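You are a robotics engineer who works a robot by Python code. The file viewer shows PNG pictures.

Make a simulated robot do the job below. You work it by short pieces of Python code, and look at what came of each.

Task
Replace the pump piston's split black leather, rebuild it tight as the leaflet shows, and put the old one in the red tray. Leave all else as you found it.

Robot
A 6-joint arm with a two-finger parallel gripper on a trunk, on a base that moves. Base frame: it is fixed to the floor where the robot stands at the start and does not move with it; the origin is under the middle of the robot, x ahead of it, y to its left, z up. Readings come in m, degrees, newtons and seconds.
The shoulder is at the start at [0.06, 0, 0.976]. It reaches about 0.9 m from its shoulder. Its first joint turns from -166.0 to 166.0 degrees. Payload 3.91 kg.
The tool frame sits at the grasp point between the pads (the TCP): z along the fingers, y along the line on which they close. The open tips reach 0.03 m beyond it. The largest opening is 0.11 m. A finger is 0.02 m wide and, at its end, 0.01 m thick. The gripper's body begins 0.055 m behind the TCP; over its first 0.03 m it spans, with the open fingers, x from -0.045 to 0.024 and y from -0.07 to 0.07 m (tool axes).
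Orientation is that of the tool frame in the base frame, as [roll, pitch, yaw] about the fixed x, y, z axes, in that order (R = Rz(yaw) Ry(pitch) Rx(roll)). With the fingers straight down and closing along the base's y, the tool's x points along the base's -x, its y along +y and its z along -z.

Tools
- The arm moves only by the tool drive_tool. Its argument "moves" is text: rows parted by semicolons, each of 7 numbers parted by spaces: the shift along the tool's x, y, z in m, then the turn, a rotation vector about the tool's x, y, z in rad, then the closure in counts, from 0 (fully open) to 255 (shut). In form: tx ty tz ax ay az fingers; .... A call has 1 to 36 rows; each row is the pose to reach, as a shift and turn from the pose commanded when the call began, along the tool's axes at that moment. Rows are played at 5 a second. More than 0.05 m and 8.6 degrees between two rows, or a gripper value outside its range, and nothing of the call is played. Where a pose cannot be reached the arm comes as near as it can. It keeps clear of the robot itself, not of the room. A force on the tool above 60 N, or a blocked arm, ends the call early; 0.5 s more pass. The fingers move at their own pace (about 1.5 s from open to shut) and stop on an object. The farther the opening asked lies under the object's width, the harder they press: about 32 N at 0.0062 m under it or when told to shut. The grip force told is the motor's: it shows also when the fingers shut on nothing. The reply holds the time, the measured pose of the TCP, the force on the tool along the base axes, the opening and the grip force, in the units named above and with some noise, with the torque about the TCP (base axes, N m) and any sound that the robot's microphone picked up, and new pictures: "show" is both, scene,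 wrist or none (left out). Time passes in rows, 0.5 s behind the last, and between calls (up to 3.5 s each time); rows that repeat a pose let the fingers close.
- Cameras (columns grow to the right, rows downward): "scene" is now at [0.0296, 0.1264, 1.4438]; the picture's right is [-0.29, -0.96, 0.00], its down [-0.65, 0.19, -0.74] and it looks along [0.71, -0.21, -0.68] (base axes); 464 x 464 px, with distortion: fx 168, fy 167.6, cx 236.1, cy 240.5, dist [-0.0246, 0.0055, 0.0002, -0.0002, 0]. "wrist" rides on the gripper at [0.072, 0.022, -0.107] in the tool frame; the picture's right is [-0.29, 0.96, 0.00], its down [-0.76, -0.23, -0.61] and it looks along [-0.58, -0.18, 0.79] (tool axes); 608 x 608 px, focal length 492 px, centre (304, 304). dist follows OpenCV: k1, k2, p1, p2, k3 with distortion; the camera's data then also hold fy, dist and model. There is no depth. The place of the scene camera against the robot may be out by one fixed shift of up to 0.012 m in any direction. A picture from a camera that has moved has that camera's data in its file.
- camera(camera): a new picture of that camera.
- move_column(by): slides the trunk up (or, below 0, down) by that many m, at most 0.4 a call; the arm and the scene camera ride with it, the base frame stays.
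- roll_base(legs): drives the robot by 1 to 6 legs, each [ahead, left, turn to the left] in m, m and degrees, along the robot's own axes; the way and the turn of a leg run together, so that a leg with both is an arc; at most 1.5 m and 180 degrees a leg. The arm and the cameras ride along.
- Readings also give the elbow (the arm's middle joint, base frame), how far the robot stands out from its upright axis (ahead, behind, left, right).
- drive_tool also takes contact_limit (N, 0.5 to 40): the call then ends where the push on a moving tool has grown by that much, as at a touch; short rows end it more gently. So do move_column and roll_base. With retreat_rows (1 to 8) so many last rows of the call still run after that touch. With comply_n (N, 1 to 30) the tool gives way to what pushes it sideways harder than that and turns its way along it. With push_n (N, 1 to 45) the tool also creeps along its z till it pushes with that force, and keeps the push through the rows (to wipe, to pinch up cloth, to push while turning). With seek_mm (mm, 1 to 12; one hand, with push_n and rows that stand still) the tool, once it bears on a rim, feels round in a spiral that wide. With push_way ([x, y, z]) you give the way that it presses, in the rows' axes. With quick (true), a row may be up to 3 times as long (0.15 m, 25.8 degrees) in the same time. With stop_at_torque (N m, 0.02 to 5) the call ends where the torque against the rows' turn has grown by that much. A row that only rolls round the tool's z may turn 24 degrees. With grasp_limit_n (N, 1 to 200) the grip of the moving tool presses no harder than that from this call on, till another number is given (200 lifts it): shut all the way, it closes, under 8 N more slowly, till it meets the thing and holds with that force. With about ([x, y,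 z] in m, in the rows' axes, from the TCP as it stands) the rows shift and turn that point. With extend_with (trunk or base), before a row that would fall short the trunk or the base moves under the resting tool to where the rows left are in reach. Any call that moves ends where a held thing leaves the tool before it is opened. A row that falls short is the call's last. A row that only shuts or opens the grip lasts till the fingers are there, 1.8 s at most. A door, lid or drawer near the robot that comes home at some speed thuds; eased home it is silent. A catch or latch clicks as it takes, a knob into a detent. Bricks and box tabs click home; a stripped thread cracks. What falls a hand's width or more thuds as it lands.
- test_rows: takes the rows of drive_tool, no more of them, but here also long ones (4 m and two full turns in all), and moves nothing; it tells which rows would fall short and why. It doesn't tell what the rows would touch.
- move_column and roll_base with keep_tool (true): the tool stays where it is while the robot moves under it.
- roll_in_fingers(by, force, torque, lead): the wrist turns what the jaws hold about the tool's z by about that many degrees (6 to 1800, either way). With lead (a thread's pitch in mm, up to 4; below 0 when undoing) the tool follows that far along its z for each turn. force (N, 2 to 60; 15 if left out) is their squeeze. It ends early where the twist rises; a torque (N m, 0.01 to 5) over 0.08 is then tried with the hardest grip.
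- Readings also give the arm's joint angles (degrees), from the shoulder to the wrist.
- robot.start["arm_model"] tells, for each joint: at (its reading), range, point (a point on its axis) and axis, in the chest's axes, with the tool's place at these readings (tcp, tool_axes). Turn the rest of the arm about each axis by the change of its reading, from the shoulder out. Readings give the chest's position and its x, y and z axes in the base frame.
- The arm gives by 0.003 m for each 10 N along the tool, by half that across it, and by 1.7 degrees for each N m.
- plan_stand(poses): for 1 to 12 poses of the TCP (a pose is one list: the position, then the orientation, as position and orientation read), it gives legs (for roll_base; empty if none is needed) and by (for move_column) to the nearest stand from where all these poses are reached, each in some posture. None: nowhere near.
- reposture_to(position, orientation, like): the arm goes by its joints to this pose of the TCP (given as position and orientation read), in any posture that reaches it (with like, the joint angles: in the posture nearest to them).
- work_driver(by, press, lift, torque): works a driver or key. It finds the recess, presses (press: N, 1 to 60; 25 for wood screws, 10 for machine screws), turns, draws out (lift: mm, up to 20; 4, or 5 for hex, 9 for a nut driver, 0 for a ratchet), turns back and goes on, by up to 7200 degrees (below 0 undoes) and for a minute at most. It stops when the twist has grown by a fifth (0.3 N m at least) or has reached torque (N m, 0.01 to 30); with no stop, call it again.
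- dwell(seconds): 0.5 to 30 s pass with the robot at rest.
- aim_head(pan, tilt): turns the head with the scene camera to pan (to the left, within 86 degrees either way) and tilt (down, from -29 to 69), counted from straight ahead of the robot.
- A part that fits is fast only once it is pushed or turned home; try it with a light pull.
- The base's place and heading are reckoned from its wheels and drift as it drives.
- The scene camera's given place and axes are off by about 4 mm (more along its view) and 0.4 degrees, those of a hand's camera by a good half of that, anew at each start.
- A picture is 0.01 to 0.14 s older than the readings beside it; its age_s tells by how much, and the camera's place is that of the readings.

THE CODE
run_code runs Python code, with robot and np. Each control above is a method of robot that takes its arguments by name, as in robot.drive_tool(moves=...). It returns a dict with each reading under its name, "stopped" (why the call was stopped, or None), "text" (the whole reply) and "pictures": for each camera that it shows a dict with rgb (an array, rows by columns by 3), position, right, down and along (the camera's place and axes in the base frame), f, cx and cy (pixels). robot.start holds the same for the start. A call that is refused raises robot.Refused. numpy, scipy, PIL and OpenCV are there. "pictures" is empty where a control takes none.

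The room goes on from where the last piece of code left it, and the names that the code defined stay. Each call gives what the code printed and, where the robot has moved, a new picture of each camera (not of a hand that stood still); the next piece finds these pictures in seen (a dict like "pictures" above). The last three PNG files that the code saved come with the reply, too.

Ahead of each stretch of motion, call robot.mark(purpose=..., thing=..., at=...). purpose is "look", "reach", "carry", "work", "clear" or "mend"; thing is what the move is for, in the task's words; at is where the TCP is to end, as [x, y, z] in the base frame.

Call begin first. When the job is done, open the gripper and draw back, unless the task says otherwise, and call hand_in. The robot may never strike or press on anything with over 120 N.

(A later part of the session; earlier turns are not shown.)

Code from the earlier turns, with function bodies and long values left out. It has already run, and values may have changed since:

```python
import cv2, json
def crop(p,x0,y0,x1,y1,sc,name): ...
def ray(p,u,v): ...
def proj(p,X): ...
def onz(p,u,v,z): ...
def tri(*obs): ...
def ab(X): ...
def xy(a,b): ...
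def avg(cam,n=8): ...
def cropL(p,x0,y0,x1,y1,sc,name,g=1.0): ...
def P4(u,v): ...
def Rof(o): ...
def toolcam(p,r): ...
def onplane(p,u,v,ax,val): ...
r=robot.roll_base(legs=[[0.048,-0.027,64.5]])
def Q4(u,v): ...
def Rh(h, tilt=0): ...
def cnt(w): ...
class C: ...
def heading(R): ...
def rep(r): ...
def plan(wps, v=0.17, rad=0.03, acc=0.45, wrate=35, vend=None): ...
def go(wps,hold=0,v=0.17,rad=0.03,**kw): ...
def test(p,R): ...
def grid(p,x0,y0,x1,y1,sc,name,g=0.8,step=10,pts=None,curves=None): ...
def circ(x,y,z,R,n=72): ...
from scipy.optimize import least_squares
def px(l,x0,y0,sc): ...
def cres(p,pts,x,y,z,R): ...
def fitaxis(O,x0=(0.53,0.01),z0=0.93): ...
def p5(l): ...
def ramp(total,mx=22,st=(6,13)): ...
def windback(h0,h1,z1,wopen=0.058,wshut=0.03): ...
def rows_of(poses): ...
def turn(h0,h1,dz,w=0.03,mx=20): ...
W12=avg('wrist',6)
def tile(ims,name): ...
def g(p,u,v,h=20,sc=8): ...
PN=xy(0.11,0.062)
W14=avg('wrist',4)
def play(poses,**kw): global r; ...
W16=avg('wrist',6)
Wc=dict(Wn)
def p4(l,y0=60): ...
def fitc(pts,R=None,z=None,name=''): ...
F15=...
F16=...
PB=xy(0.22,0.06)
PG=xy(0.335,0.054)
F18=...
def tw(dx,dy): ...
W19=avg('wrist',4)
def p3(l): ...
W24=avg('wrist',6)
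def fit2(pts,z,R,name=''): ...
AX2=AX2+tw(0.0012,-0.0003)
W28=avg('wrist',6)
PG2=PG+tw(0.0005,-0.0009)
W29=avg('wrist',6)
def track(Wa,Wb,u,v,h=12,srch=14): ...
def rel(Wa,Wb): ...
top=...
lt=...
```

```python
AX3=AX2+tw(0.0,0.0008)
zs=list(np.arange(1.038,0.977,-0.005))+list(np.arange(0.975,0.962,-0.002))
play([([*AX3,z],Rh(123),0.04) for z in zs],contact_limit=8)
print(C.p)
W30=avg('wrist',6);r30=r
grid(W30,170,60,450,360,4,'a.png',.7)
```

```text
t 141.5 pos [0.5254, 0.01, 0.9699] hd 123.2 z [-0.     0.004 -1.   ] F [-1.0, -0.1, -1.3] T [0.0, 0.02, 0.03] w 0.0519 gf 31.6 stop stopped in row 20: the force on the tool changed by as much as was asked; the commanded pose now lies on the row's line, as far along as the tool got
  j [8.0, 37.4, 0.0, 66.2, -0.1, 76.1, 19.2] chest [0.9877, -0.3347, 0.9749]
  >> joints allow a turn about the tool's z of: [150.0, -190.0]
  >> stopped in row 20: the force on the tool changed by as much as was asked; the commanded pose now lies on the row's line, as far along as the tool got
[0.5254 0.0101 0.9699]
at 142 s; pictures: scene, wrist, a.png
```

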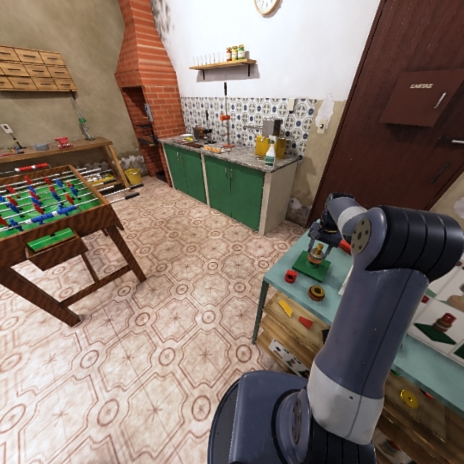

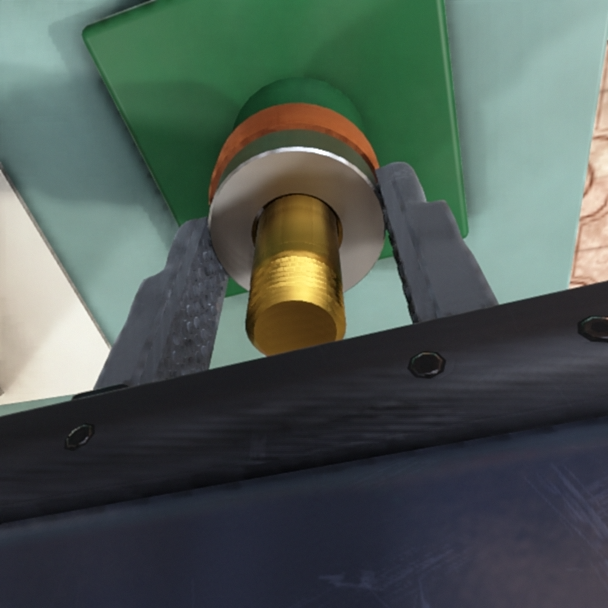

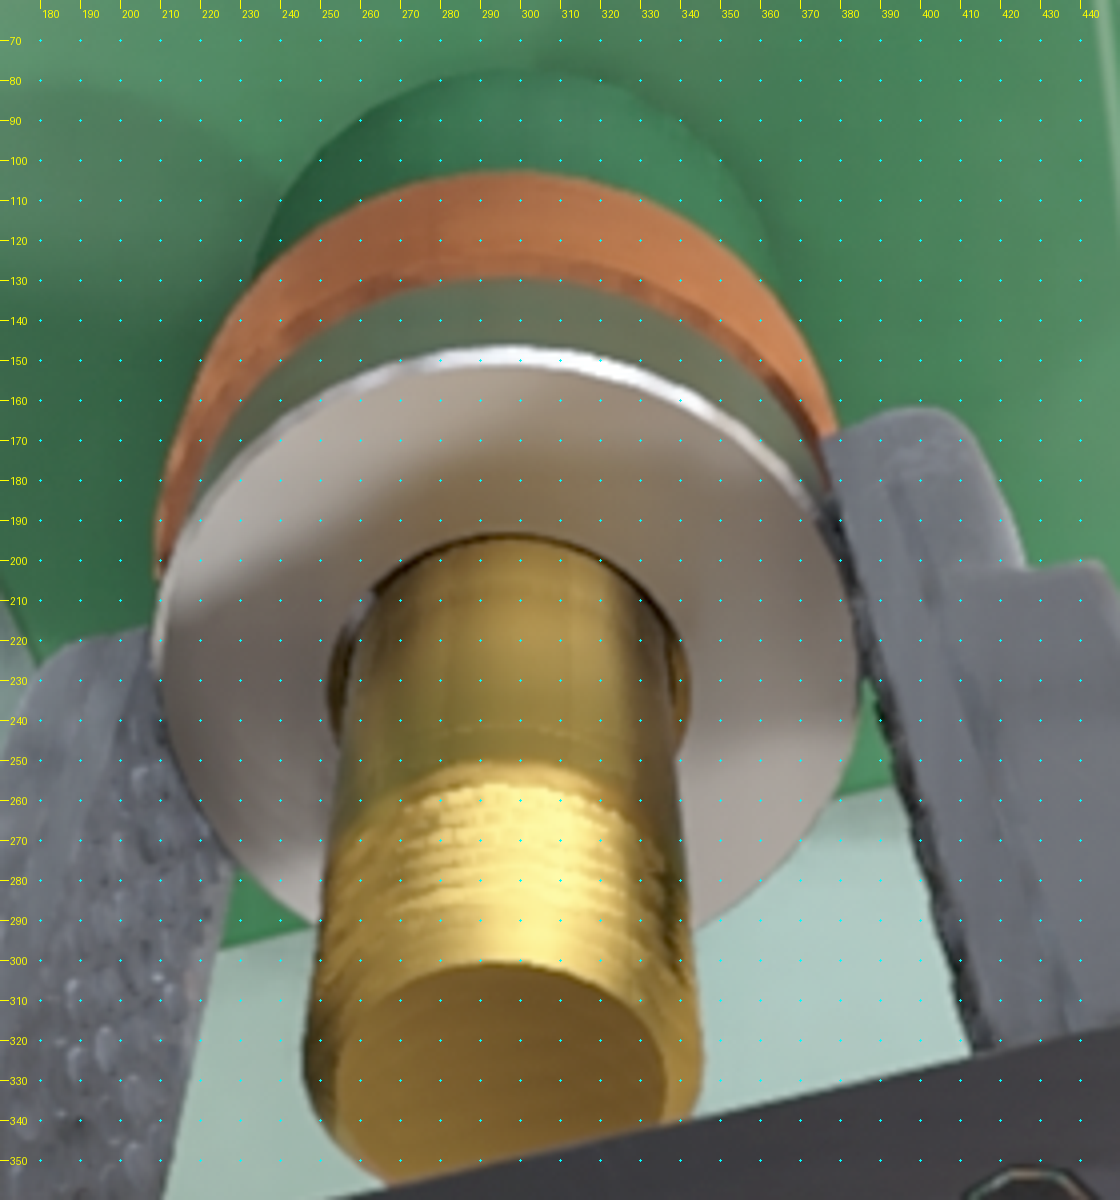

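```python
robot.mark(purpose="clear",thing="grey spacer",at=[*map(float,AX3),0.970])
play([(C.p,C.R,0.072)])
robot.mark(purpose="reach",thing="upper leather with brass plate",at=[*map(float,PB),0.896])
go([([*AX3,1.045],None,0.074),([*PB,1.01],None,0.074),([*PB,0.935],None,0.074),([*PB,0.896],None,0.074,0.08)],rad=0.04)
W31=avg('wrist',6);r31=r
grid(W31,170,60,450,360,4,'a.png',.55)
```

```text
t 142.1 pos [0.5259, 0.0099, 0.9708] hd 123.2 z [-0.     0.004 -1.   ] F [0.9, -0.4, -0.5] T [0.01, 0.05, 0.01] w 0.0718 gf 0.1 stop None
  j [7.9, 37.2, 0.0, 66.5, -0.1, 76.1, 19.3] chest [0.9878, -0.3348, 0.975]
  >> mean force: [-0.44, 0.42, -0.16]
  >> joints allow a turn about the tool's z of: [150.0, -190.0]
t 144.9 pos [0.6472, -0.0611, 0.8949] hd 123.2 z [ 0.002  0.003 -1.   ] F [-0.2, 1.0, 0.3] T [-0.03, 0.04, -0.03] w 0.0748 gf 0.0 stop None
  j [10.5, 24.0, 0.0, 101.5, -0.1, 54.3, 16.8] chest [0.988, -0.3349, 0.975]
  >> joints allow a turn about the tool's z of: [150.0, -190.0]
at 145 s; pictures: scene, wrist, a.png
```

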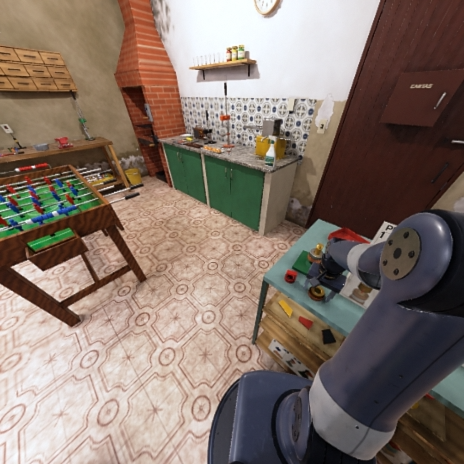

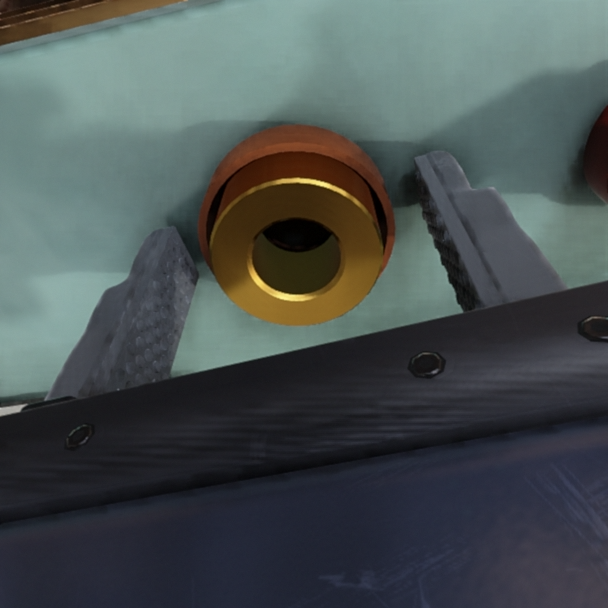

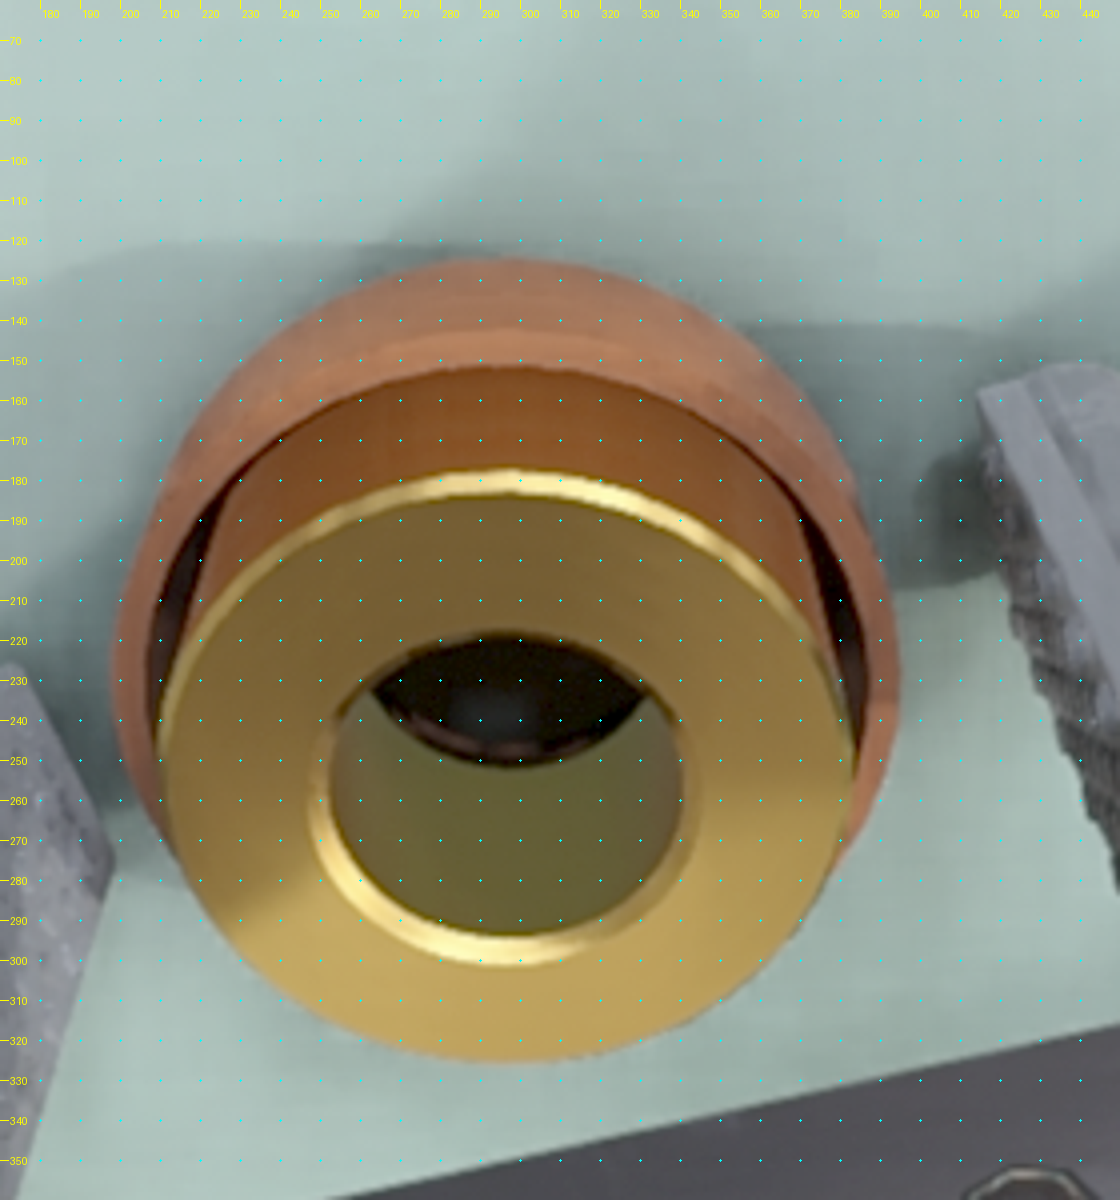

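```python
br=p4([(156,760),(185,650),(270,550),(390,488),(510,468),(640,490),(760,560),(835,670),(858,790),(825,890),(760,975),(640,1045),(505,1063),(370,1042),(250,970),(178,865)])
fitc(br,R=0.0239,name='brass');fitc(p4(F15['brass']),R=0.0239,name='brass W15')
play([(C.p,C.R,0.044)])
assert 0.054<r['width']<0.059
robot.mark(purpose="carry",thing="upper leather with brass plate",at=[*map(float,AX3),0.986])
play(plan([([*PB,1.035],None,None),([*AX3,1.062],None,None),([*AX3,1.0425],None,None,0.06)],v=0.14,acc=0.35,rad=0.05))
W32=avg('wrist',6);r32=r
rel(W24,W32);rel(W16,W32)
grid(W32,170,40,450,340,4,'a.png',.7)
```

```text
brass xyz [-0.0001 -0.0002  0.0078] rms 0.14
brass W15 xyz [0.0001 0.0005 0.0143] rms 0.18
t 145.7 pos [0.6477, -0.0615, 0.8948] hd 123.2 z [ 0.001  0.005 -1.   ] F [-0.1, -0.6, -0.3] T [0.02, 0.0, 0.01] w 0.0566 gf 31.3 stop None
  j [10.5, 24.0, 0.0, 101.6, -0.2, 54.3, 16.8] chest [0.9881, -0.335, 0.975]
  >> mean force: [0.1, -0.18, -0.11]
  >> joints allow a turn about the tool's z of: [150.0, -190.0]
t 148.9 pos [0.5251, 0.0099, 1.0428] hd 123.2 z [ 0.002  0.003 -1.   ] F [-1.0, -1.0, -2.9] T [-0.01, -0.01, -0.03] w 0.0566 gf 32.0 stop None
  j [7.9, 34.6, 0.0, 58.0, -0.1, 87.3, 19.3] chest [0.9876, -0.3347, 0.975]
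  >> joints allow a turn about the tool's z of: [150.0, -190.0]
(141, 14) [-1.47 -1.38] 0.97 [ 0.0007 -0.0004]
(433, 176) [-1.35 -1.79] 0.97 [ 0.0013 -0.0006]
(20, 38) [-1.2  -1.86] 0.98 [ 0.0009 -0.0001]
(300, 50) [12.85 -3.96] 0.80 [-0.0002  0.0067]
(141, 14) [-1.3   4.04] 0.99 [-0.0014 -0.0014]
(433, 176) [0.34 0.65] 0.94 [-0.0005  0.0001]
(20, 38) [-1.02  3.24] 0.98 [-0.0011 -0.0014]
(300, 50) [-0.77 11.38] 0.21 [-0.0049 -0.0019]
at 149 s; pictures: scene, wrist, a.png
```

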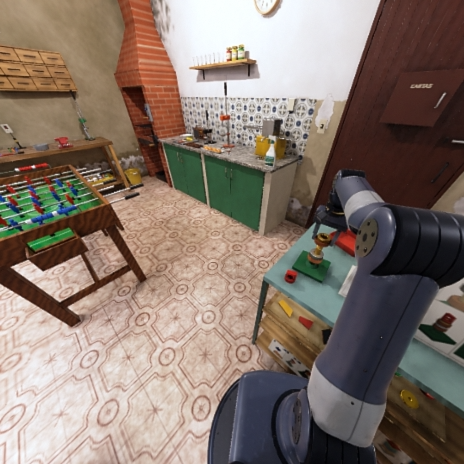

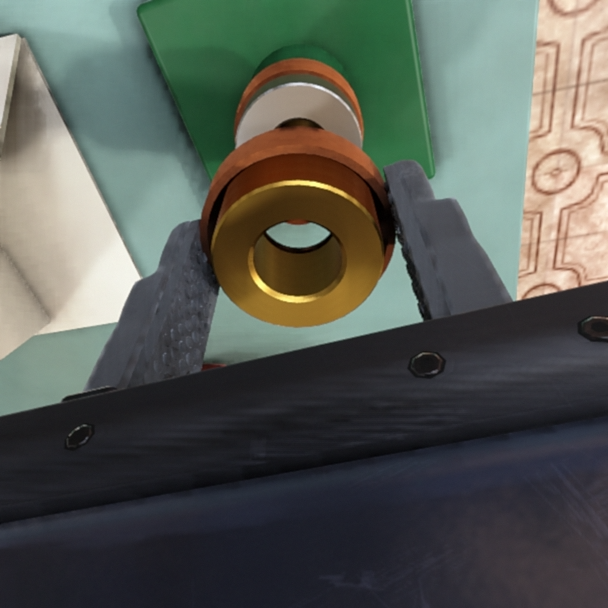

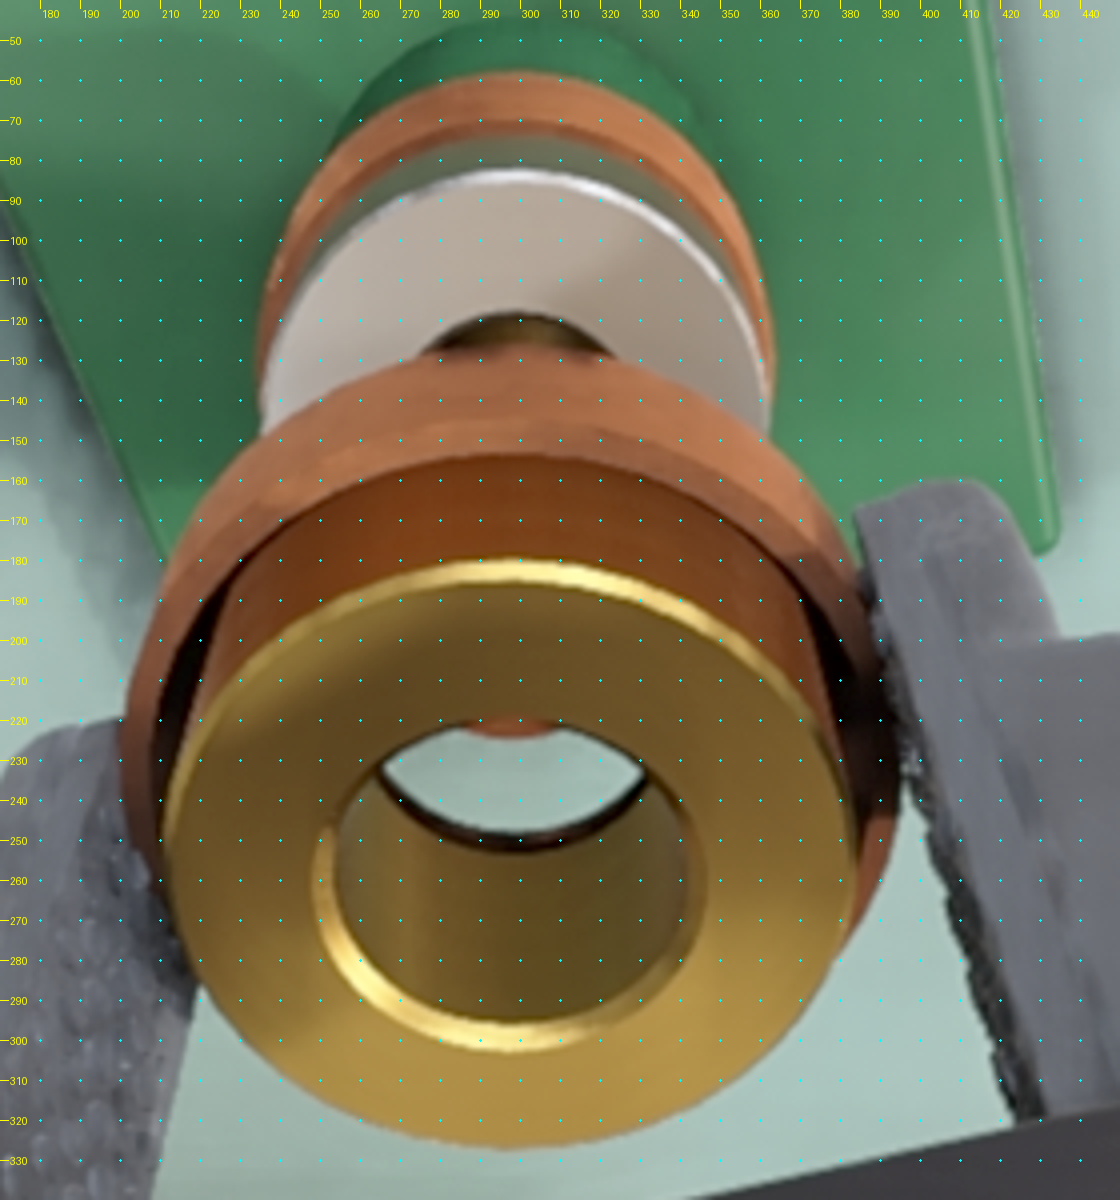

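```python
def fitR(pts,R,name=''):
    f=lambda q:1000*np.array(cres(Wc,pts,q[0],q[1],q[2],R))/(q[2]+.107)*.137
    so=least_squares(f,[0,0,.0],x_scale=.01,bounds=([-.02,-.02,-.05],[.02,.02,.2]));print(name,so.x,'rms %.2f'%np.sqrt(np.mean(so.fun**2)));return so.x
fitR(p4(F18['spin']),0.0095,'W18 spindle (grey was 0.0013,-0.0009)');fit2(p4(F18['spin']),0.9695-0.9928,0.0095)
fitR(p4([(380,800),(400,742),(450,702),(515,689),(580,703),(628,745),(648,805),(630,865),(580,908),(515,923),(450,908),(398,860)]),0.0095,'W26 spindle')
br=p4([(162,850),(190,740),(275,640),(395,578),(512,558),(642,580),(762,648),(838,758),(860,880),(830,980),(762,1065),(640,1134),(510,1150),(375,1128),(255,1055),(183,950)],40)
fitR(br,0.0239,'brass now')
gt=p4([(261,410),(288,305),(368,215),(440,181),(515,169),(615,188),(705,255),(755,340),(771,420)],40)
fit2(gt,1.0417-0.9505,0.026,'grey now');fit2(p4(F16['greytop'],40),1.0417-0.9505,0.026,'grey W16')
```

```text
W18 spindle (grey was 0.0013,-0.0009) [-0.001  -0.0011 -0.0219] rms 0.12
 xy [-0.     -0.0007] rms 0.11
W26 spindle [-0.0018 -0.0002  0.0091] rms 0.15
brass now [-0.0008 -0.      0.0078] rms 0.13
grey now xy [ 0.0001 -0.0004] rms 0.08
grey W16 xy [0.0013 0.0002] rms 0.09
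at 149 s; pictures: none, as the robot has not moved
```

```python
AX4=AX3+tw(0.0002,0.0001)
zs=list(np.arange(1.038,0.992,-0.005))+list(np.arange(0.991,0.978,-0.002))
play([([*AX4,z],Rh(123),0.044) for z in zs],contact_limit=9)
print(C.p)
W33=avg('wrist',6);r33=r
grid(W33,170,60,450,360,4,'a.png',.7)
```

```text
t 152.8 pos [0.5273, 0.0103, 0.9856] hd 123.2 z [ 0.001  0.005 -1.   ] F [-0.2, 1.1, -0.5] T [0.01, 0.02, 0.0] w 0.0566 gf 31.8 stop stopped in row 17: the force on the tool changed by as much as was asked; the commanded pose now lies on the row's line, as far along as the tool got
  j [7.9, 36.5, 0.0, 64.7, -0.2, 78.5, 19.3] chest [0.9877, -0.3347, 0.9749]
  >> joints allow a turn about the tool's z of: [150.0, -190.0]
  >> stopped in row 17: the force on the tool changed by as much as was asked; the commanded pose now lies on the row's line, as far along as the tool got
[0.5254 0.0099 0.9856]
at 153 s; pictures: scene, wrist, a.png
```

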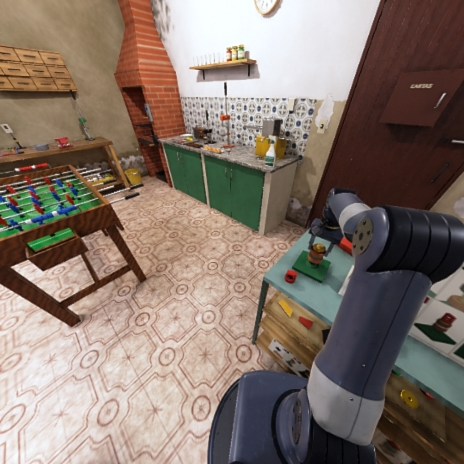

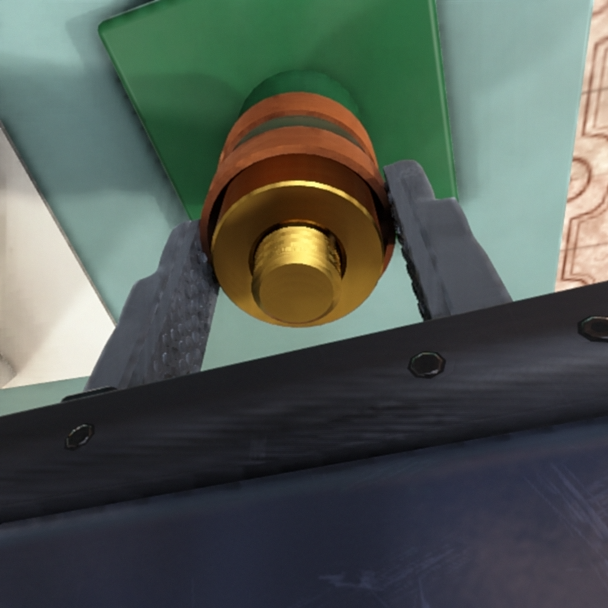

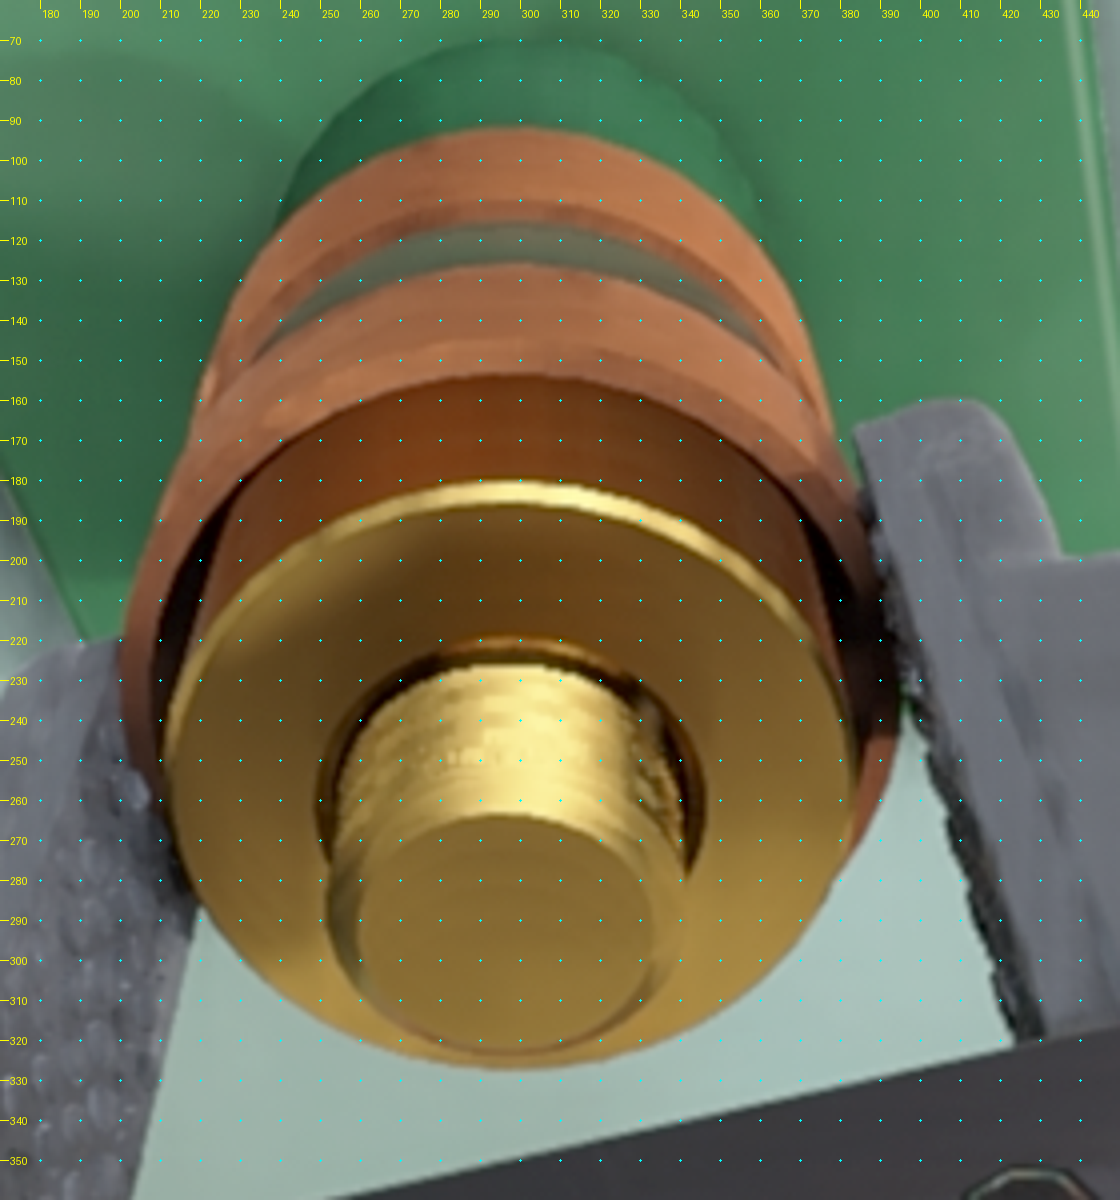

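```python
robot.mark(purpose="clear",thing="upper leather with brass plate",at=[*map(float,AX4),0.986])
play([(C.p,C.R,0.074)])
robot.mark(purpose="reach",thing="pump piston's red nut",at=[*map(float,PN),0.8945])
go([([*AX4,1.045],None,0.074),([*PN,1.01],None,0.066),([*PN,0.945],None,0.064),([*PN,0.8945],None,0.064,0.08)],rad=0.035)
W34=avg('wrist',6);r34=r
tile([g(W34,300,240,130,3),g(W14,300,240,130,3)],'a.png')
```

```text
t 153.6 pos [0.5273, 0.0099, 0.9854] hd 123.1 z [ 0.002  0.006 -1.   ] F [-0.3, 0.3, -0.2] T [-0.01, 0.01, -0.01] w 0.0748 gf 0.1 stop None
  j [7.9, 36.5, 0.0, 64.8, -0.2, 78.5, 19.3] chest [0.9878, -0.3348, 0.975]
  >> mean force: [0.06, 0.25, -0.1]
  >> joints allow a turn about the tool's z of: [150.0, -190.0]
t 156.8 pos [0.5507, -0.1157, 0.8946] hd 123.1 z [-0.     0.004 -1.   ] F [0.8, -0.4, -0.3] T [-0.01, -0.01, 0.05] w 0.0644 gf 0.1 stop None
  j [-3.4, 30.6, 0.0, 91.5, -0.2, 57.7, 30.8] chest [0.9878, -0.3351, 0.975]
  >> joints allow a turn about the tool's z of: [140.0, -200.0]
at 157 s; pictures: scene, wrist, a.png
```

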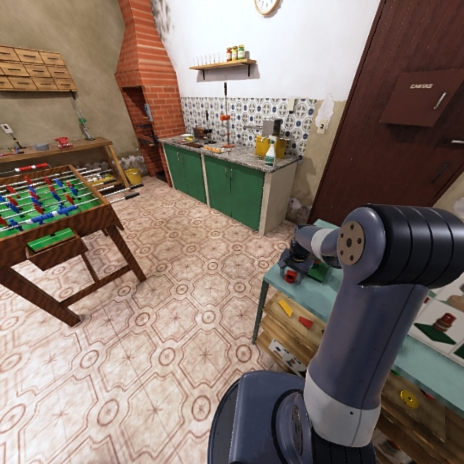

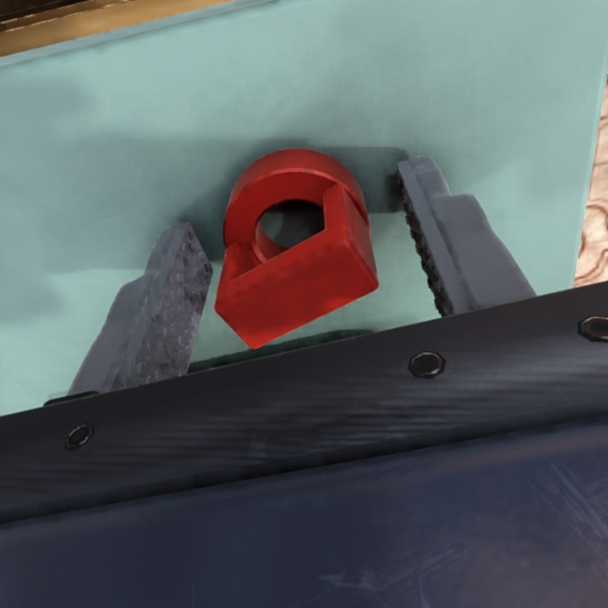

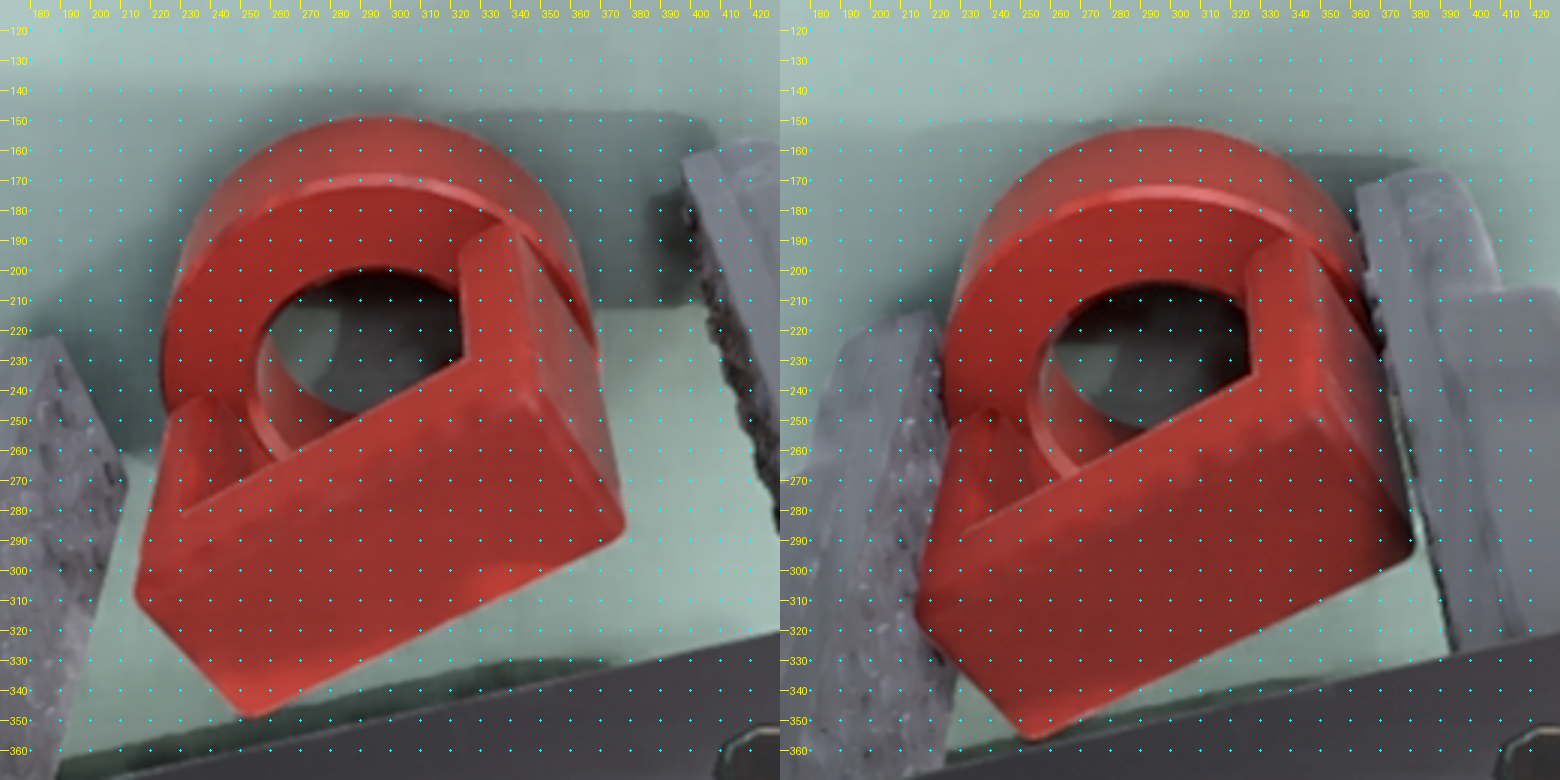

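```python
play([(C.p,C.R,0.03)])
assert 0.041<r['width']<0.046
robot.mark(purpose="carry",thing="pump piston's red nut",at=[*map(float,AX4),1.022])
play(plan([([*PN,1.035],None,None),([*AX4,1.062],None,None),([*AX4,1.0422],None,None,0.06)],v=0.15,acc=0.4,rad=0.05))
W35=avg('wrist',6);r35=r
rel(W24,W35);rel(W32,W35)
grid(W35,170,60,450,360,4,'a.png',.7)
```

```text
t 157.6 pos [0.551, -0.116, 0.8942] hd 123.1 z [ 0.001  0.002 -1.   ] F [0.2, -0.9, -0.2] T [0.02, -0.02, 0.0] w 0.0438 gf 31.6 stop None
  j [-3.5, 30.7, 0.0, 91.6, -0.2, 57.6, 30.8] chest [0.9879, -0.335, 0.975]
  >> mean force: [0.11, -0.06, 0.3]
  >> joints allow a turn about the tool's z of: [140.0, -200.0]
t 160.6 pos [0.5249, 0.0106, 1.0412] hd 123.1 z [ 0.002  0.003 -1.   ] F [0.3, -0.1, -1.9] T [-0.04, -0.01, 0.02] w 0.0438 gf 32.4 stop None
  j [7.9, 34.6, 0.0, 58.0, -0.2, 87.3, 19.4] chest [0.9877, -0.3347, 0.975]
  >> joints allow a turn about the tool's z of: [150.0, -190.0]
(141, 14) [-1.38 -0.76] 0.97 [ 0.0005 -0.0005]
(433, 176) [-1.2  -1.16] 0.88 [ 0.0009 -0.0006]
(20, 38) [-1.16 -0.88] 0.98 [ 0.0005 -0.0003]
(300, 50) [12.71 -3.29] 0.75 [-0.0004  0.0065]
(141, 14) [-0.09  0.78] 0.99 [-0.0003 -0.0002]
(433, 176) [  6.67 -11.86] 0.93 [0.0061 0.0047]
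(20, 38) [-0.03  0.97] 0.99 [-0.0004 -0.0003]
(300, 50) [0.4  0.66] 0.97 [-0.0003  0.0001]
at 161 s; pictures: scene, wrist, a.png
```

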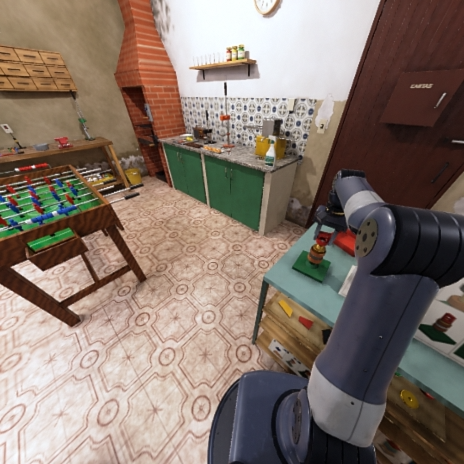

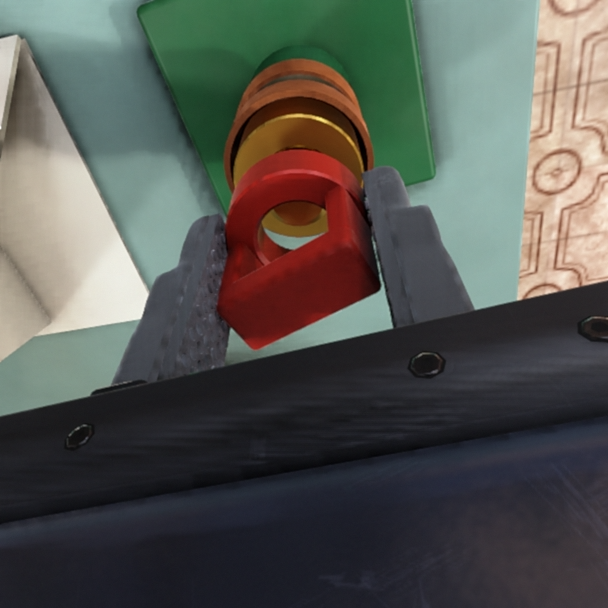

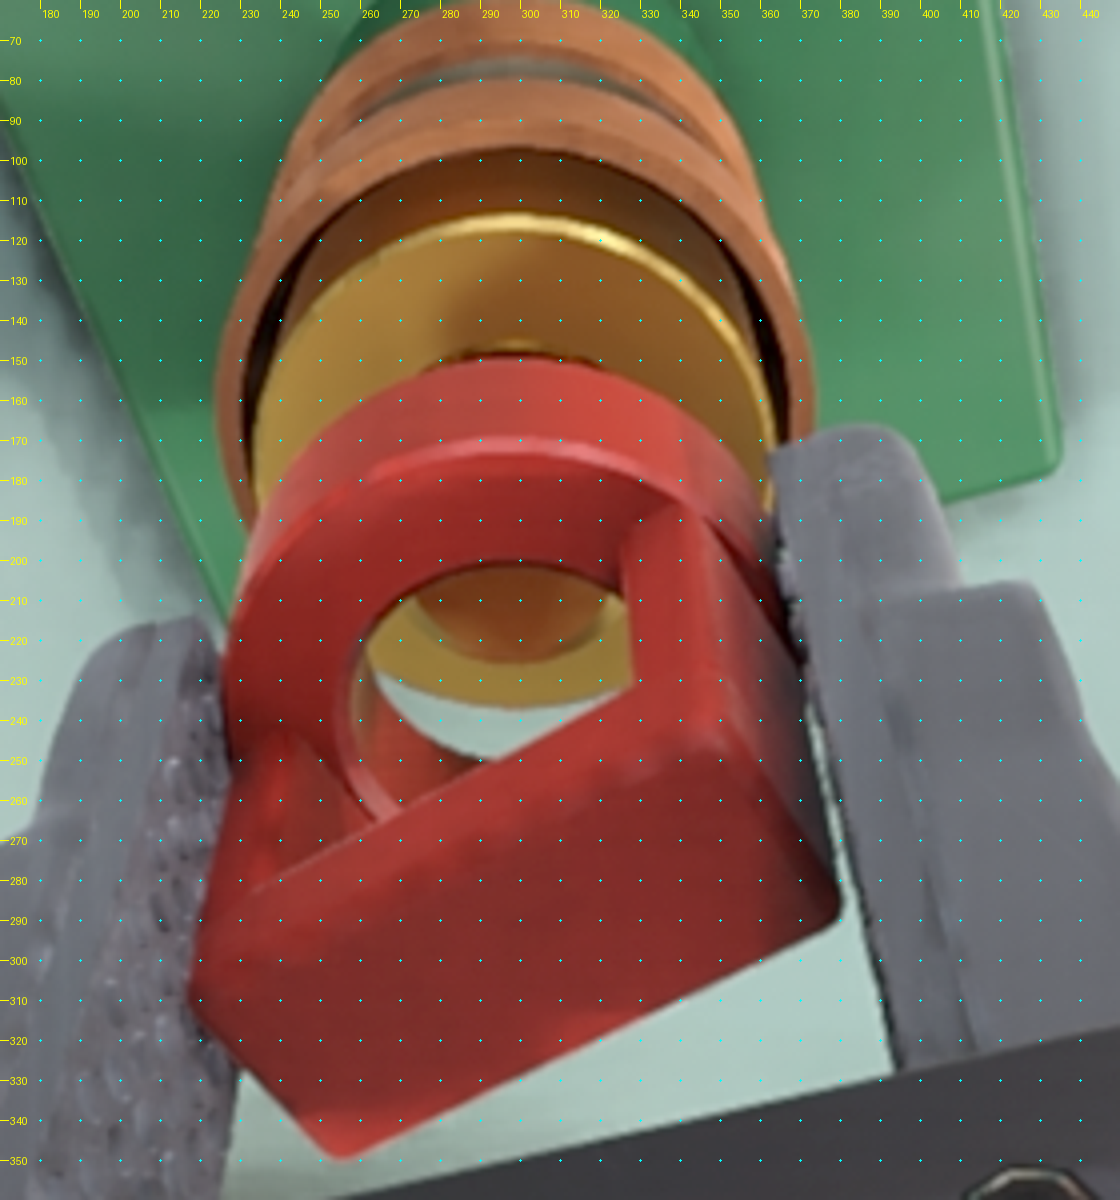

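```python
AX=AX4+tw(-0.0011,-0.0005);print(AX)
zs=[1.038,1.033,1.029]+list(np.arange(1.026,1.012,-0.002))
play([([*AX,z],Rh(123),0.03) for z in zs],contact_limit=6)
print(C.p)
W36=avg('wrist',6);r36=r
tile([g(W36,300,220,140,3),g(W12,300,220,140,3)],'a.png')
```

```text
[0.5252 0.0111]
t 162.9 pos [0.5273, 0.0113, 1.0223] hd 123.1 z [ 0.001  0.002 -1.   ] F [-0.7, 0.0, -0.1] T [0.01, 0.01, -0.02] w 0.0438 gf 31.6 stop stopped in row 9: the force on the tool changed by as much as was asked; the commanded pose now lies on the row's line, as far along as the tool got
  j [8.0, 35.2, 0.0, 60.4, -0.2, 84.3, 19.3] chest [0.9877, -0.3347, 0.9749]
  >> joints allow a turn about the tool's z of: [150.0, -190.0]
  >> stopped in row 9: the force on the tool changed by as much as was asked; the commanded pose now lies on the row's line, as far along as the tool got
[0.5252 0.0111 1.0223]
at 163 s; pictures: scene, wrist, a.png
```

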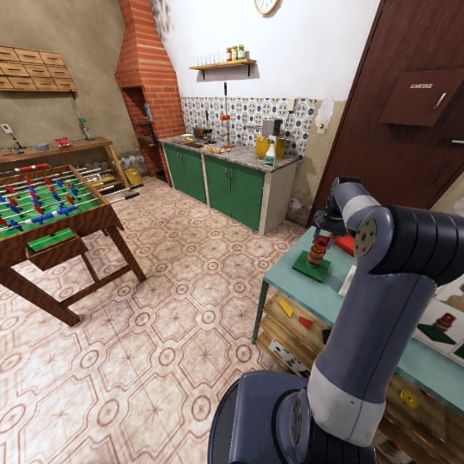

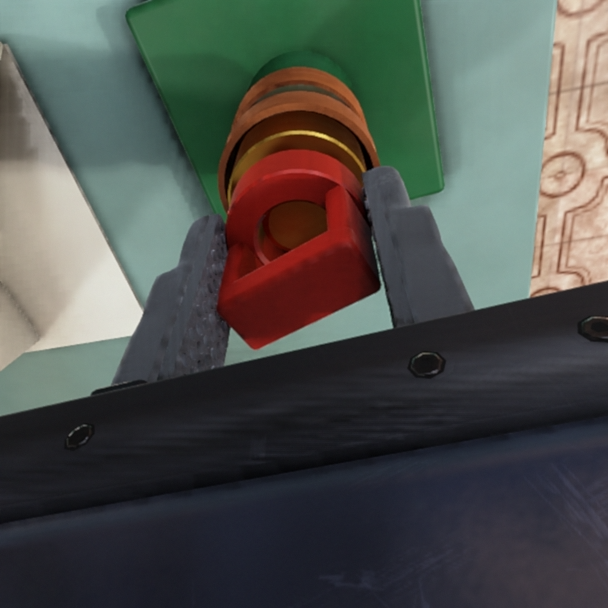

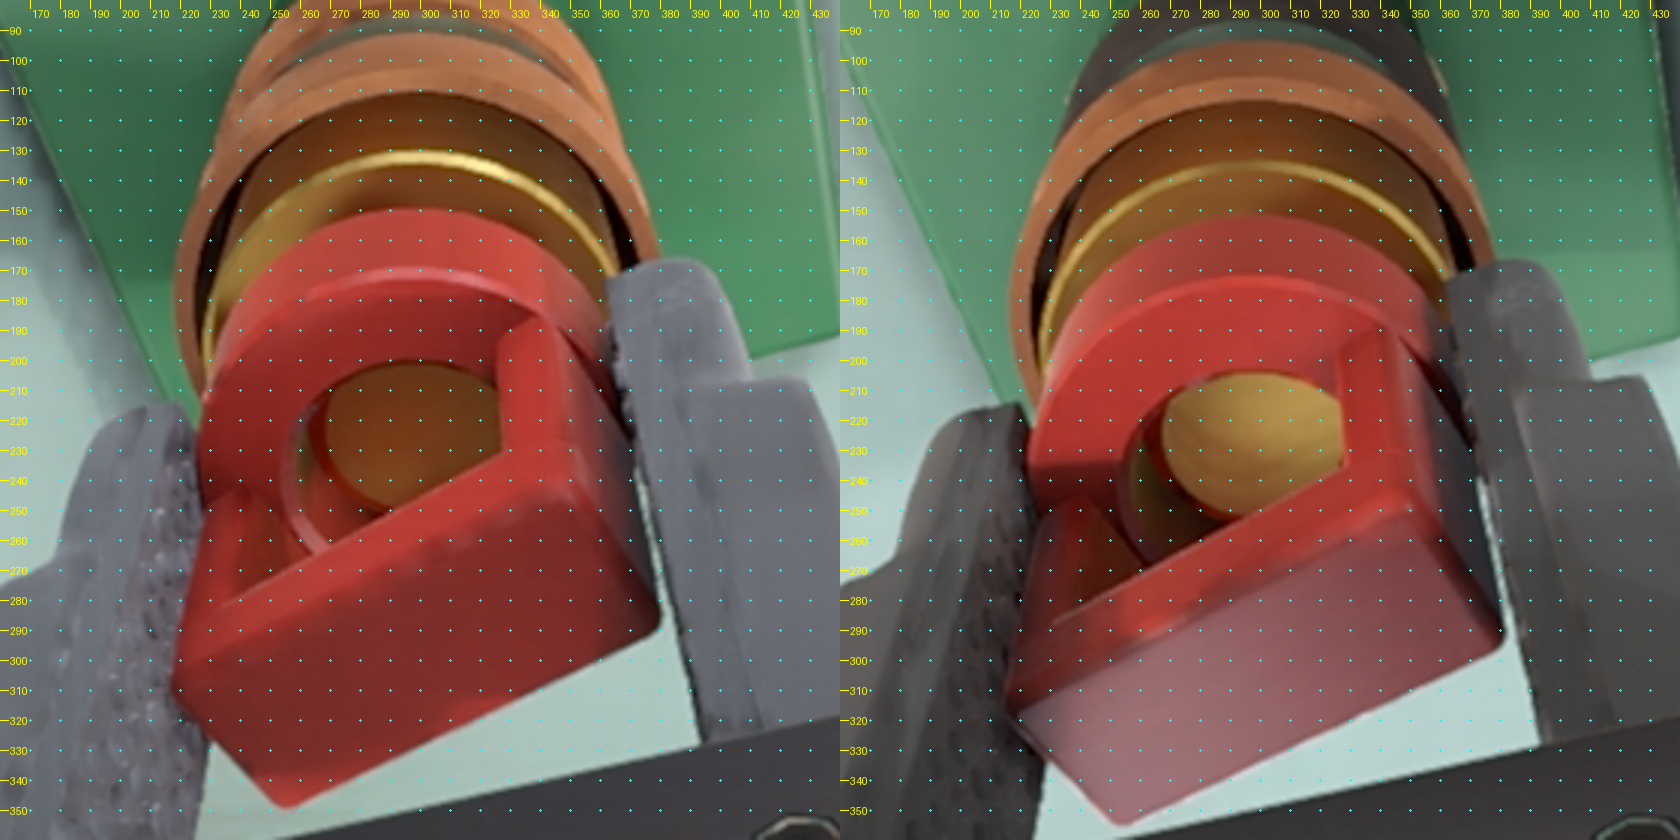

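```python
robot.mark(purpose="work",thing="pump piston's red nut (screw on)",at=[*map(float,AX),1.011])
AX=np.array([0.5250,0.0111])
play(turn(123,303,-0.0012),stop_at_torque=0.5)
W37=avg('wrist',4)
if not r['stopped']:
    play(turn(303,-17,-0.0024),stop_at_torque=0.5)
W38=avg('wrist',4);print(C.p)
tile([g(W37,300,220,140,3),g(W38,300,220,140,3)],'a.png')
```

```text
t 164.4 pos [0.5277, 0.0115, 1.0224] hd 151.4 z [ 0.  0. -1.] F [-0.6, -0.1, -0.8] T [0.05, 0.05, 0.03] w 0.0438 gf 32.4 stop stopped in row 4: the torque grew by the amount asked; the commanded pose is now the measured one
  j [8.1, 35.2, 0.0, 60.4, 0.0, 84.3, -9.1] chest [0.9877, -0.3347, 0.975]
  >> joints allow a turn about the tool's z of: [180.0, -160.0]
  >> stopped in row 4: the torque grew by the amount asked; the commanded pose is now the measured one
[0.5252 0.0111 1.0221]
at 164 s; pictures: scene, wrist, a.png
```

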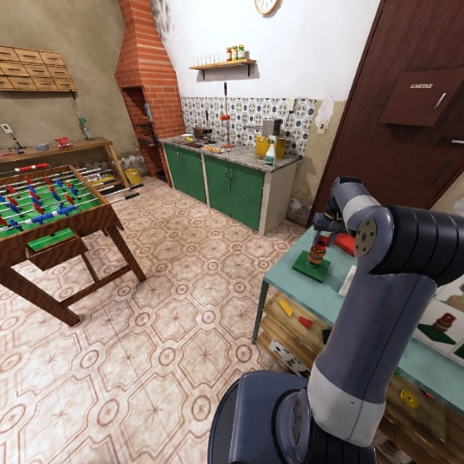

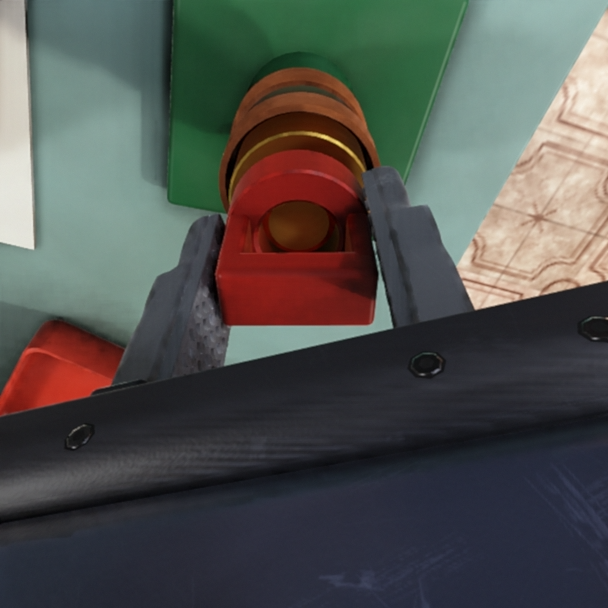

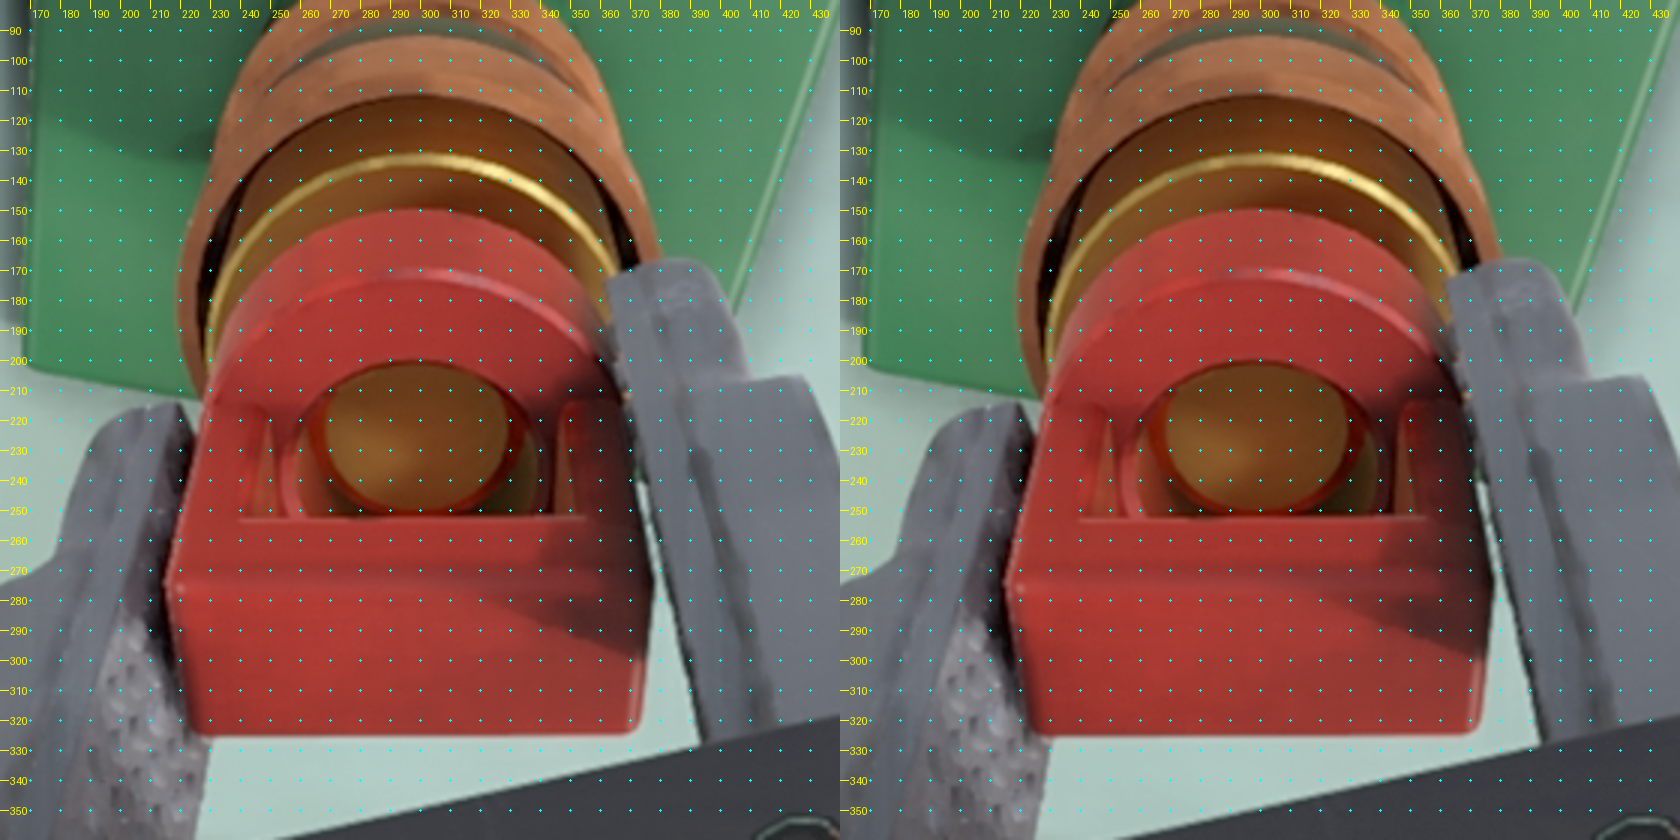

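```python
C.R=Rh(151.4);AX=np.array([0.5251,0.0111])
p0=C.p.copy();ps=[]
for d in ramp(-168.4,16,(3,7,12)):
    ps.append(([*AX,p0[2]-0.0008*min(1,-d/10)+0.0025*d/360],Rh(151.4+d),0.03))
play(ps,stop_at_torque=0.35)
W38=avg('wrist',4);print(C.p)
tile([g(W37,300,220,140,3),g(W38,300,220,140,3)],'a.png')
```

```text
t 167.5 pos [0.5255, 0.0121, 1.0215] hd 342.9 z [-0.002  0.001 -1.   ] F [-2.1, 0.9, 1.8] T [-0.04, 0.04, 0.0] w 0.0438 gf 31.7 stop None
  j [8.1, 35.4, 0.0, 60.2, 0.0, 84.3, 159.4] chest [0.9875, -0.3347, 0.975]
  >> joints allow a turn about the tool's z of: [10.0, -330.0]
[0.5251 0.0111 1.0201]
at 168 s; pictures: scene, wrist, a.png
```

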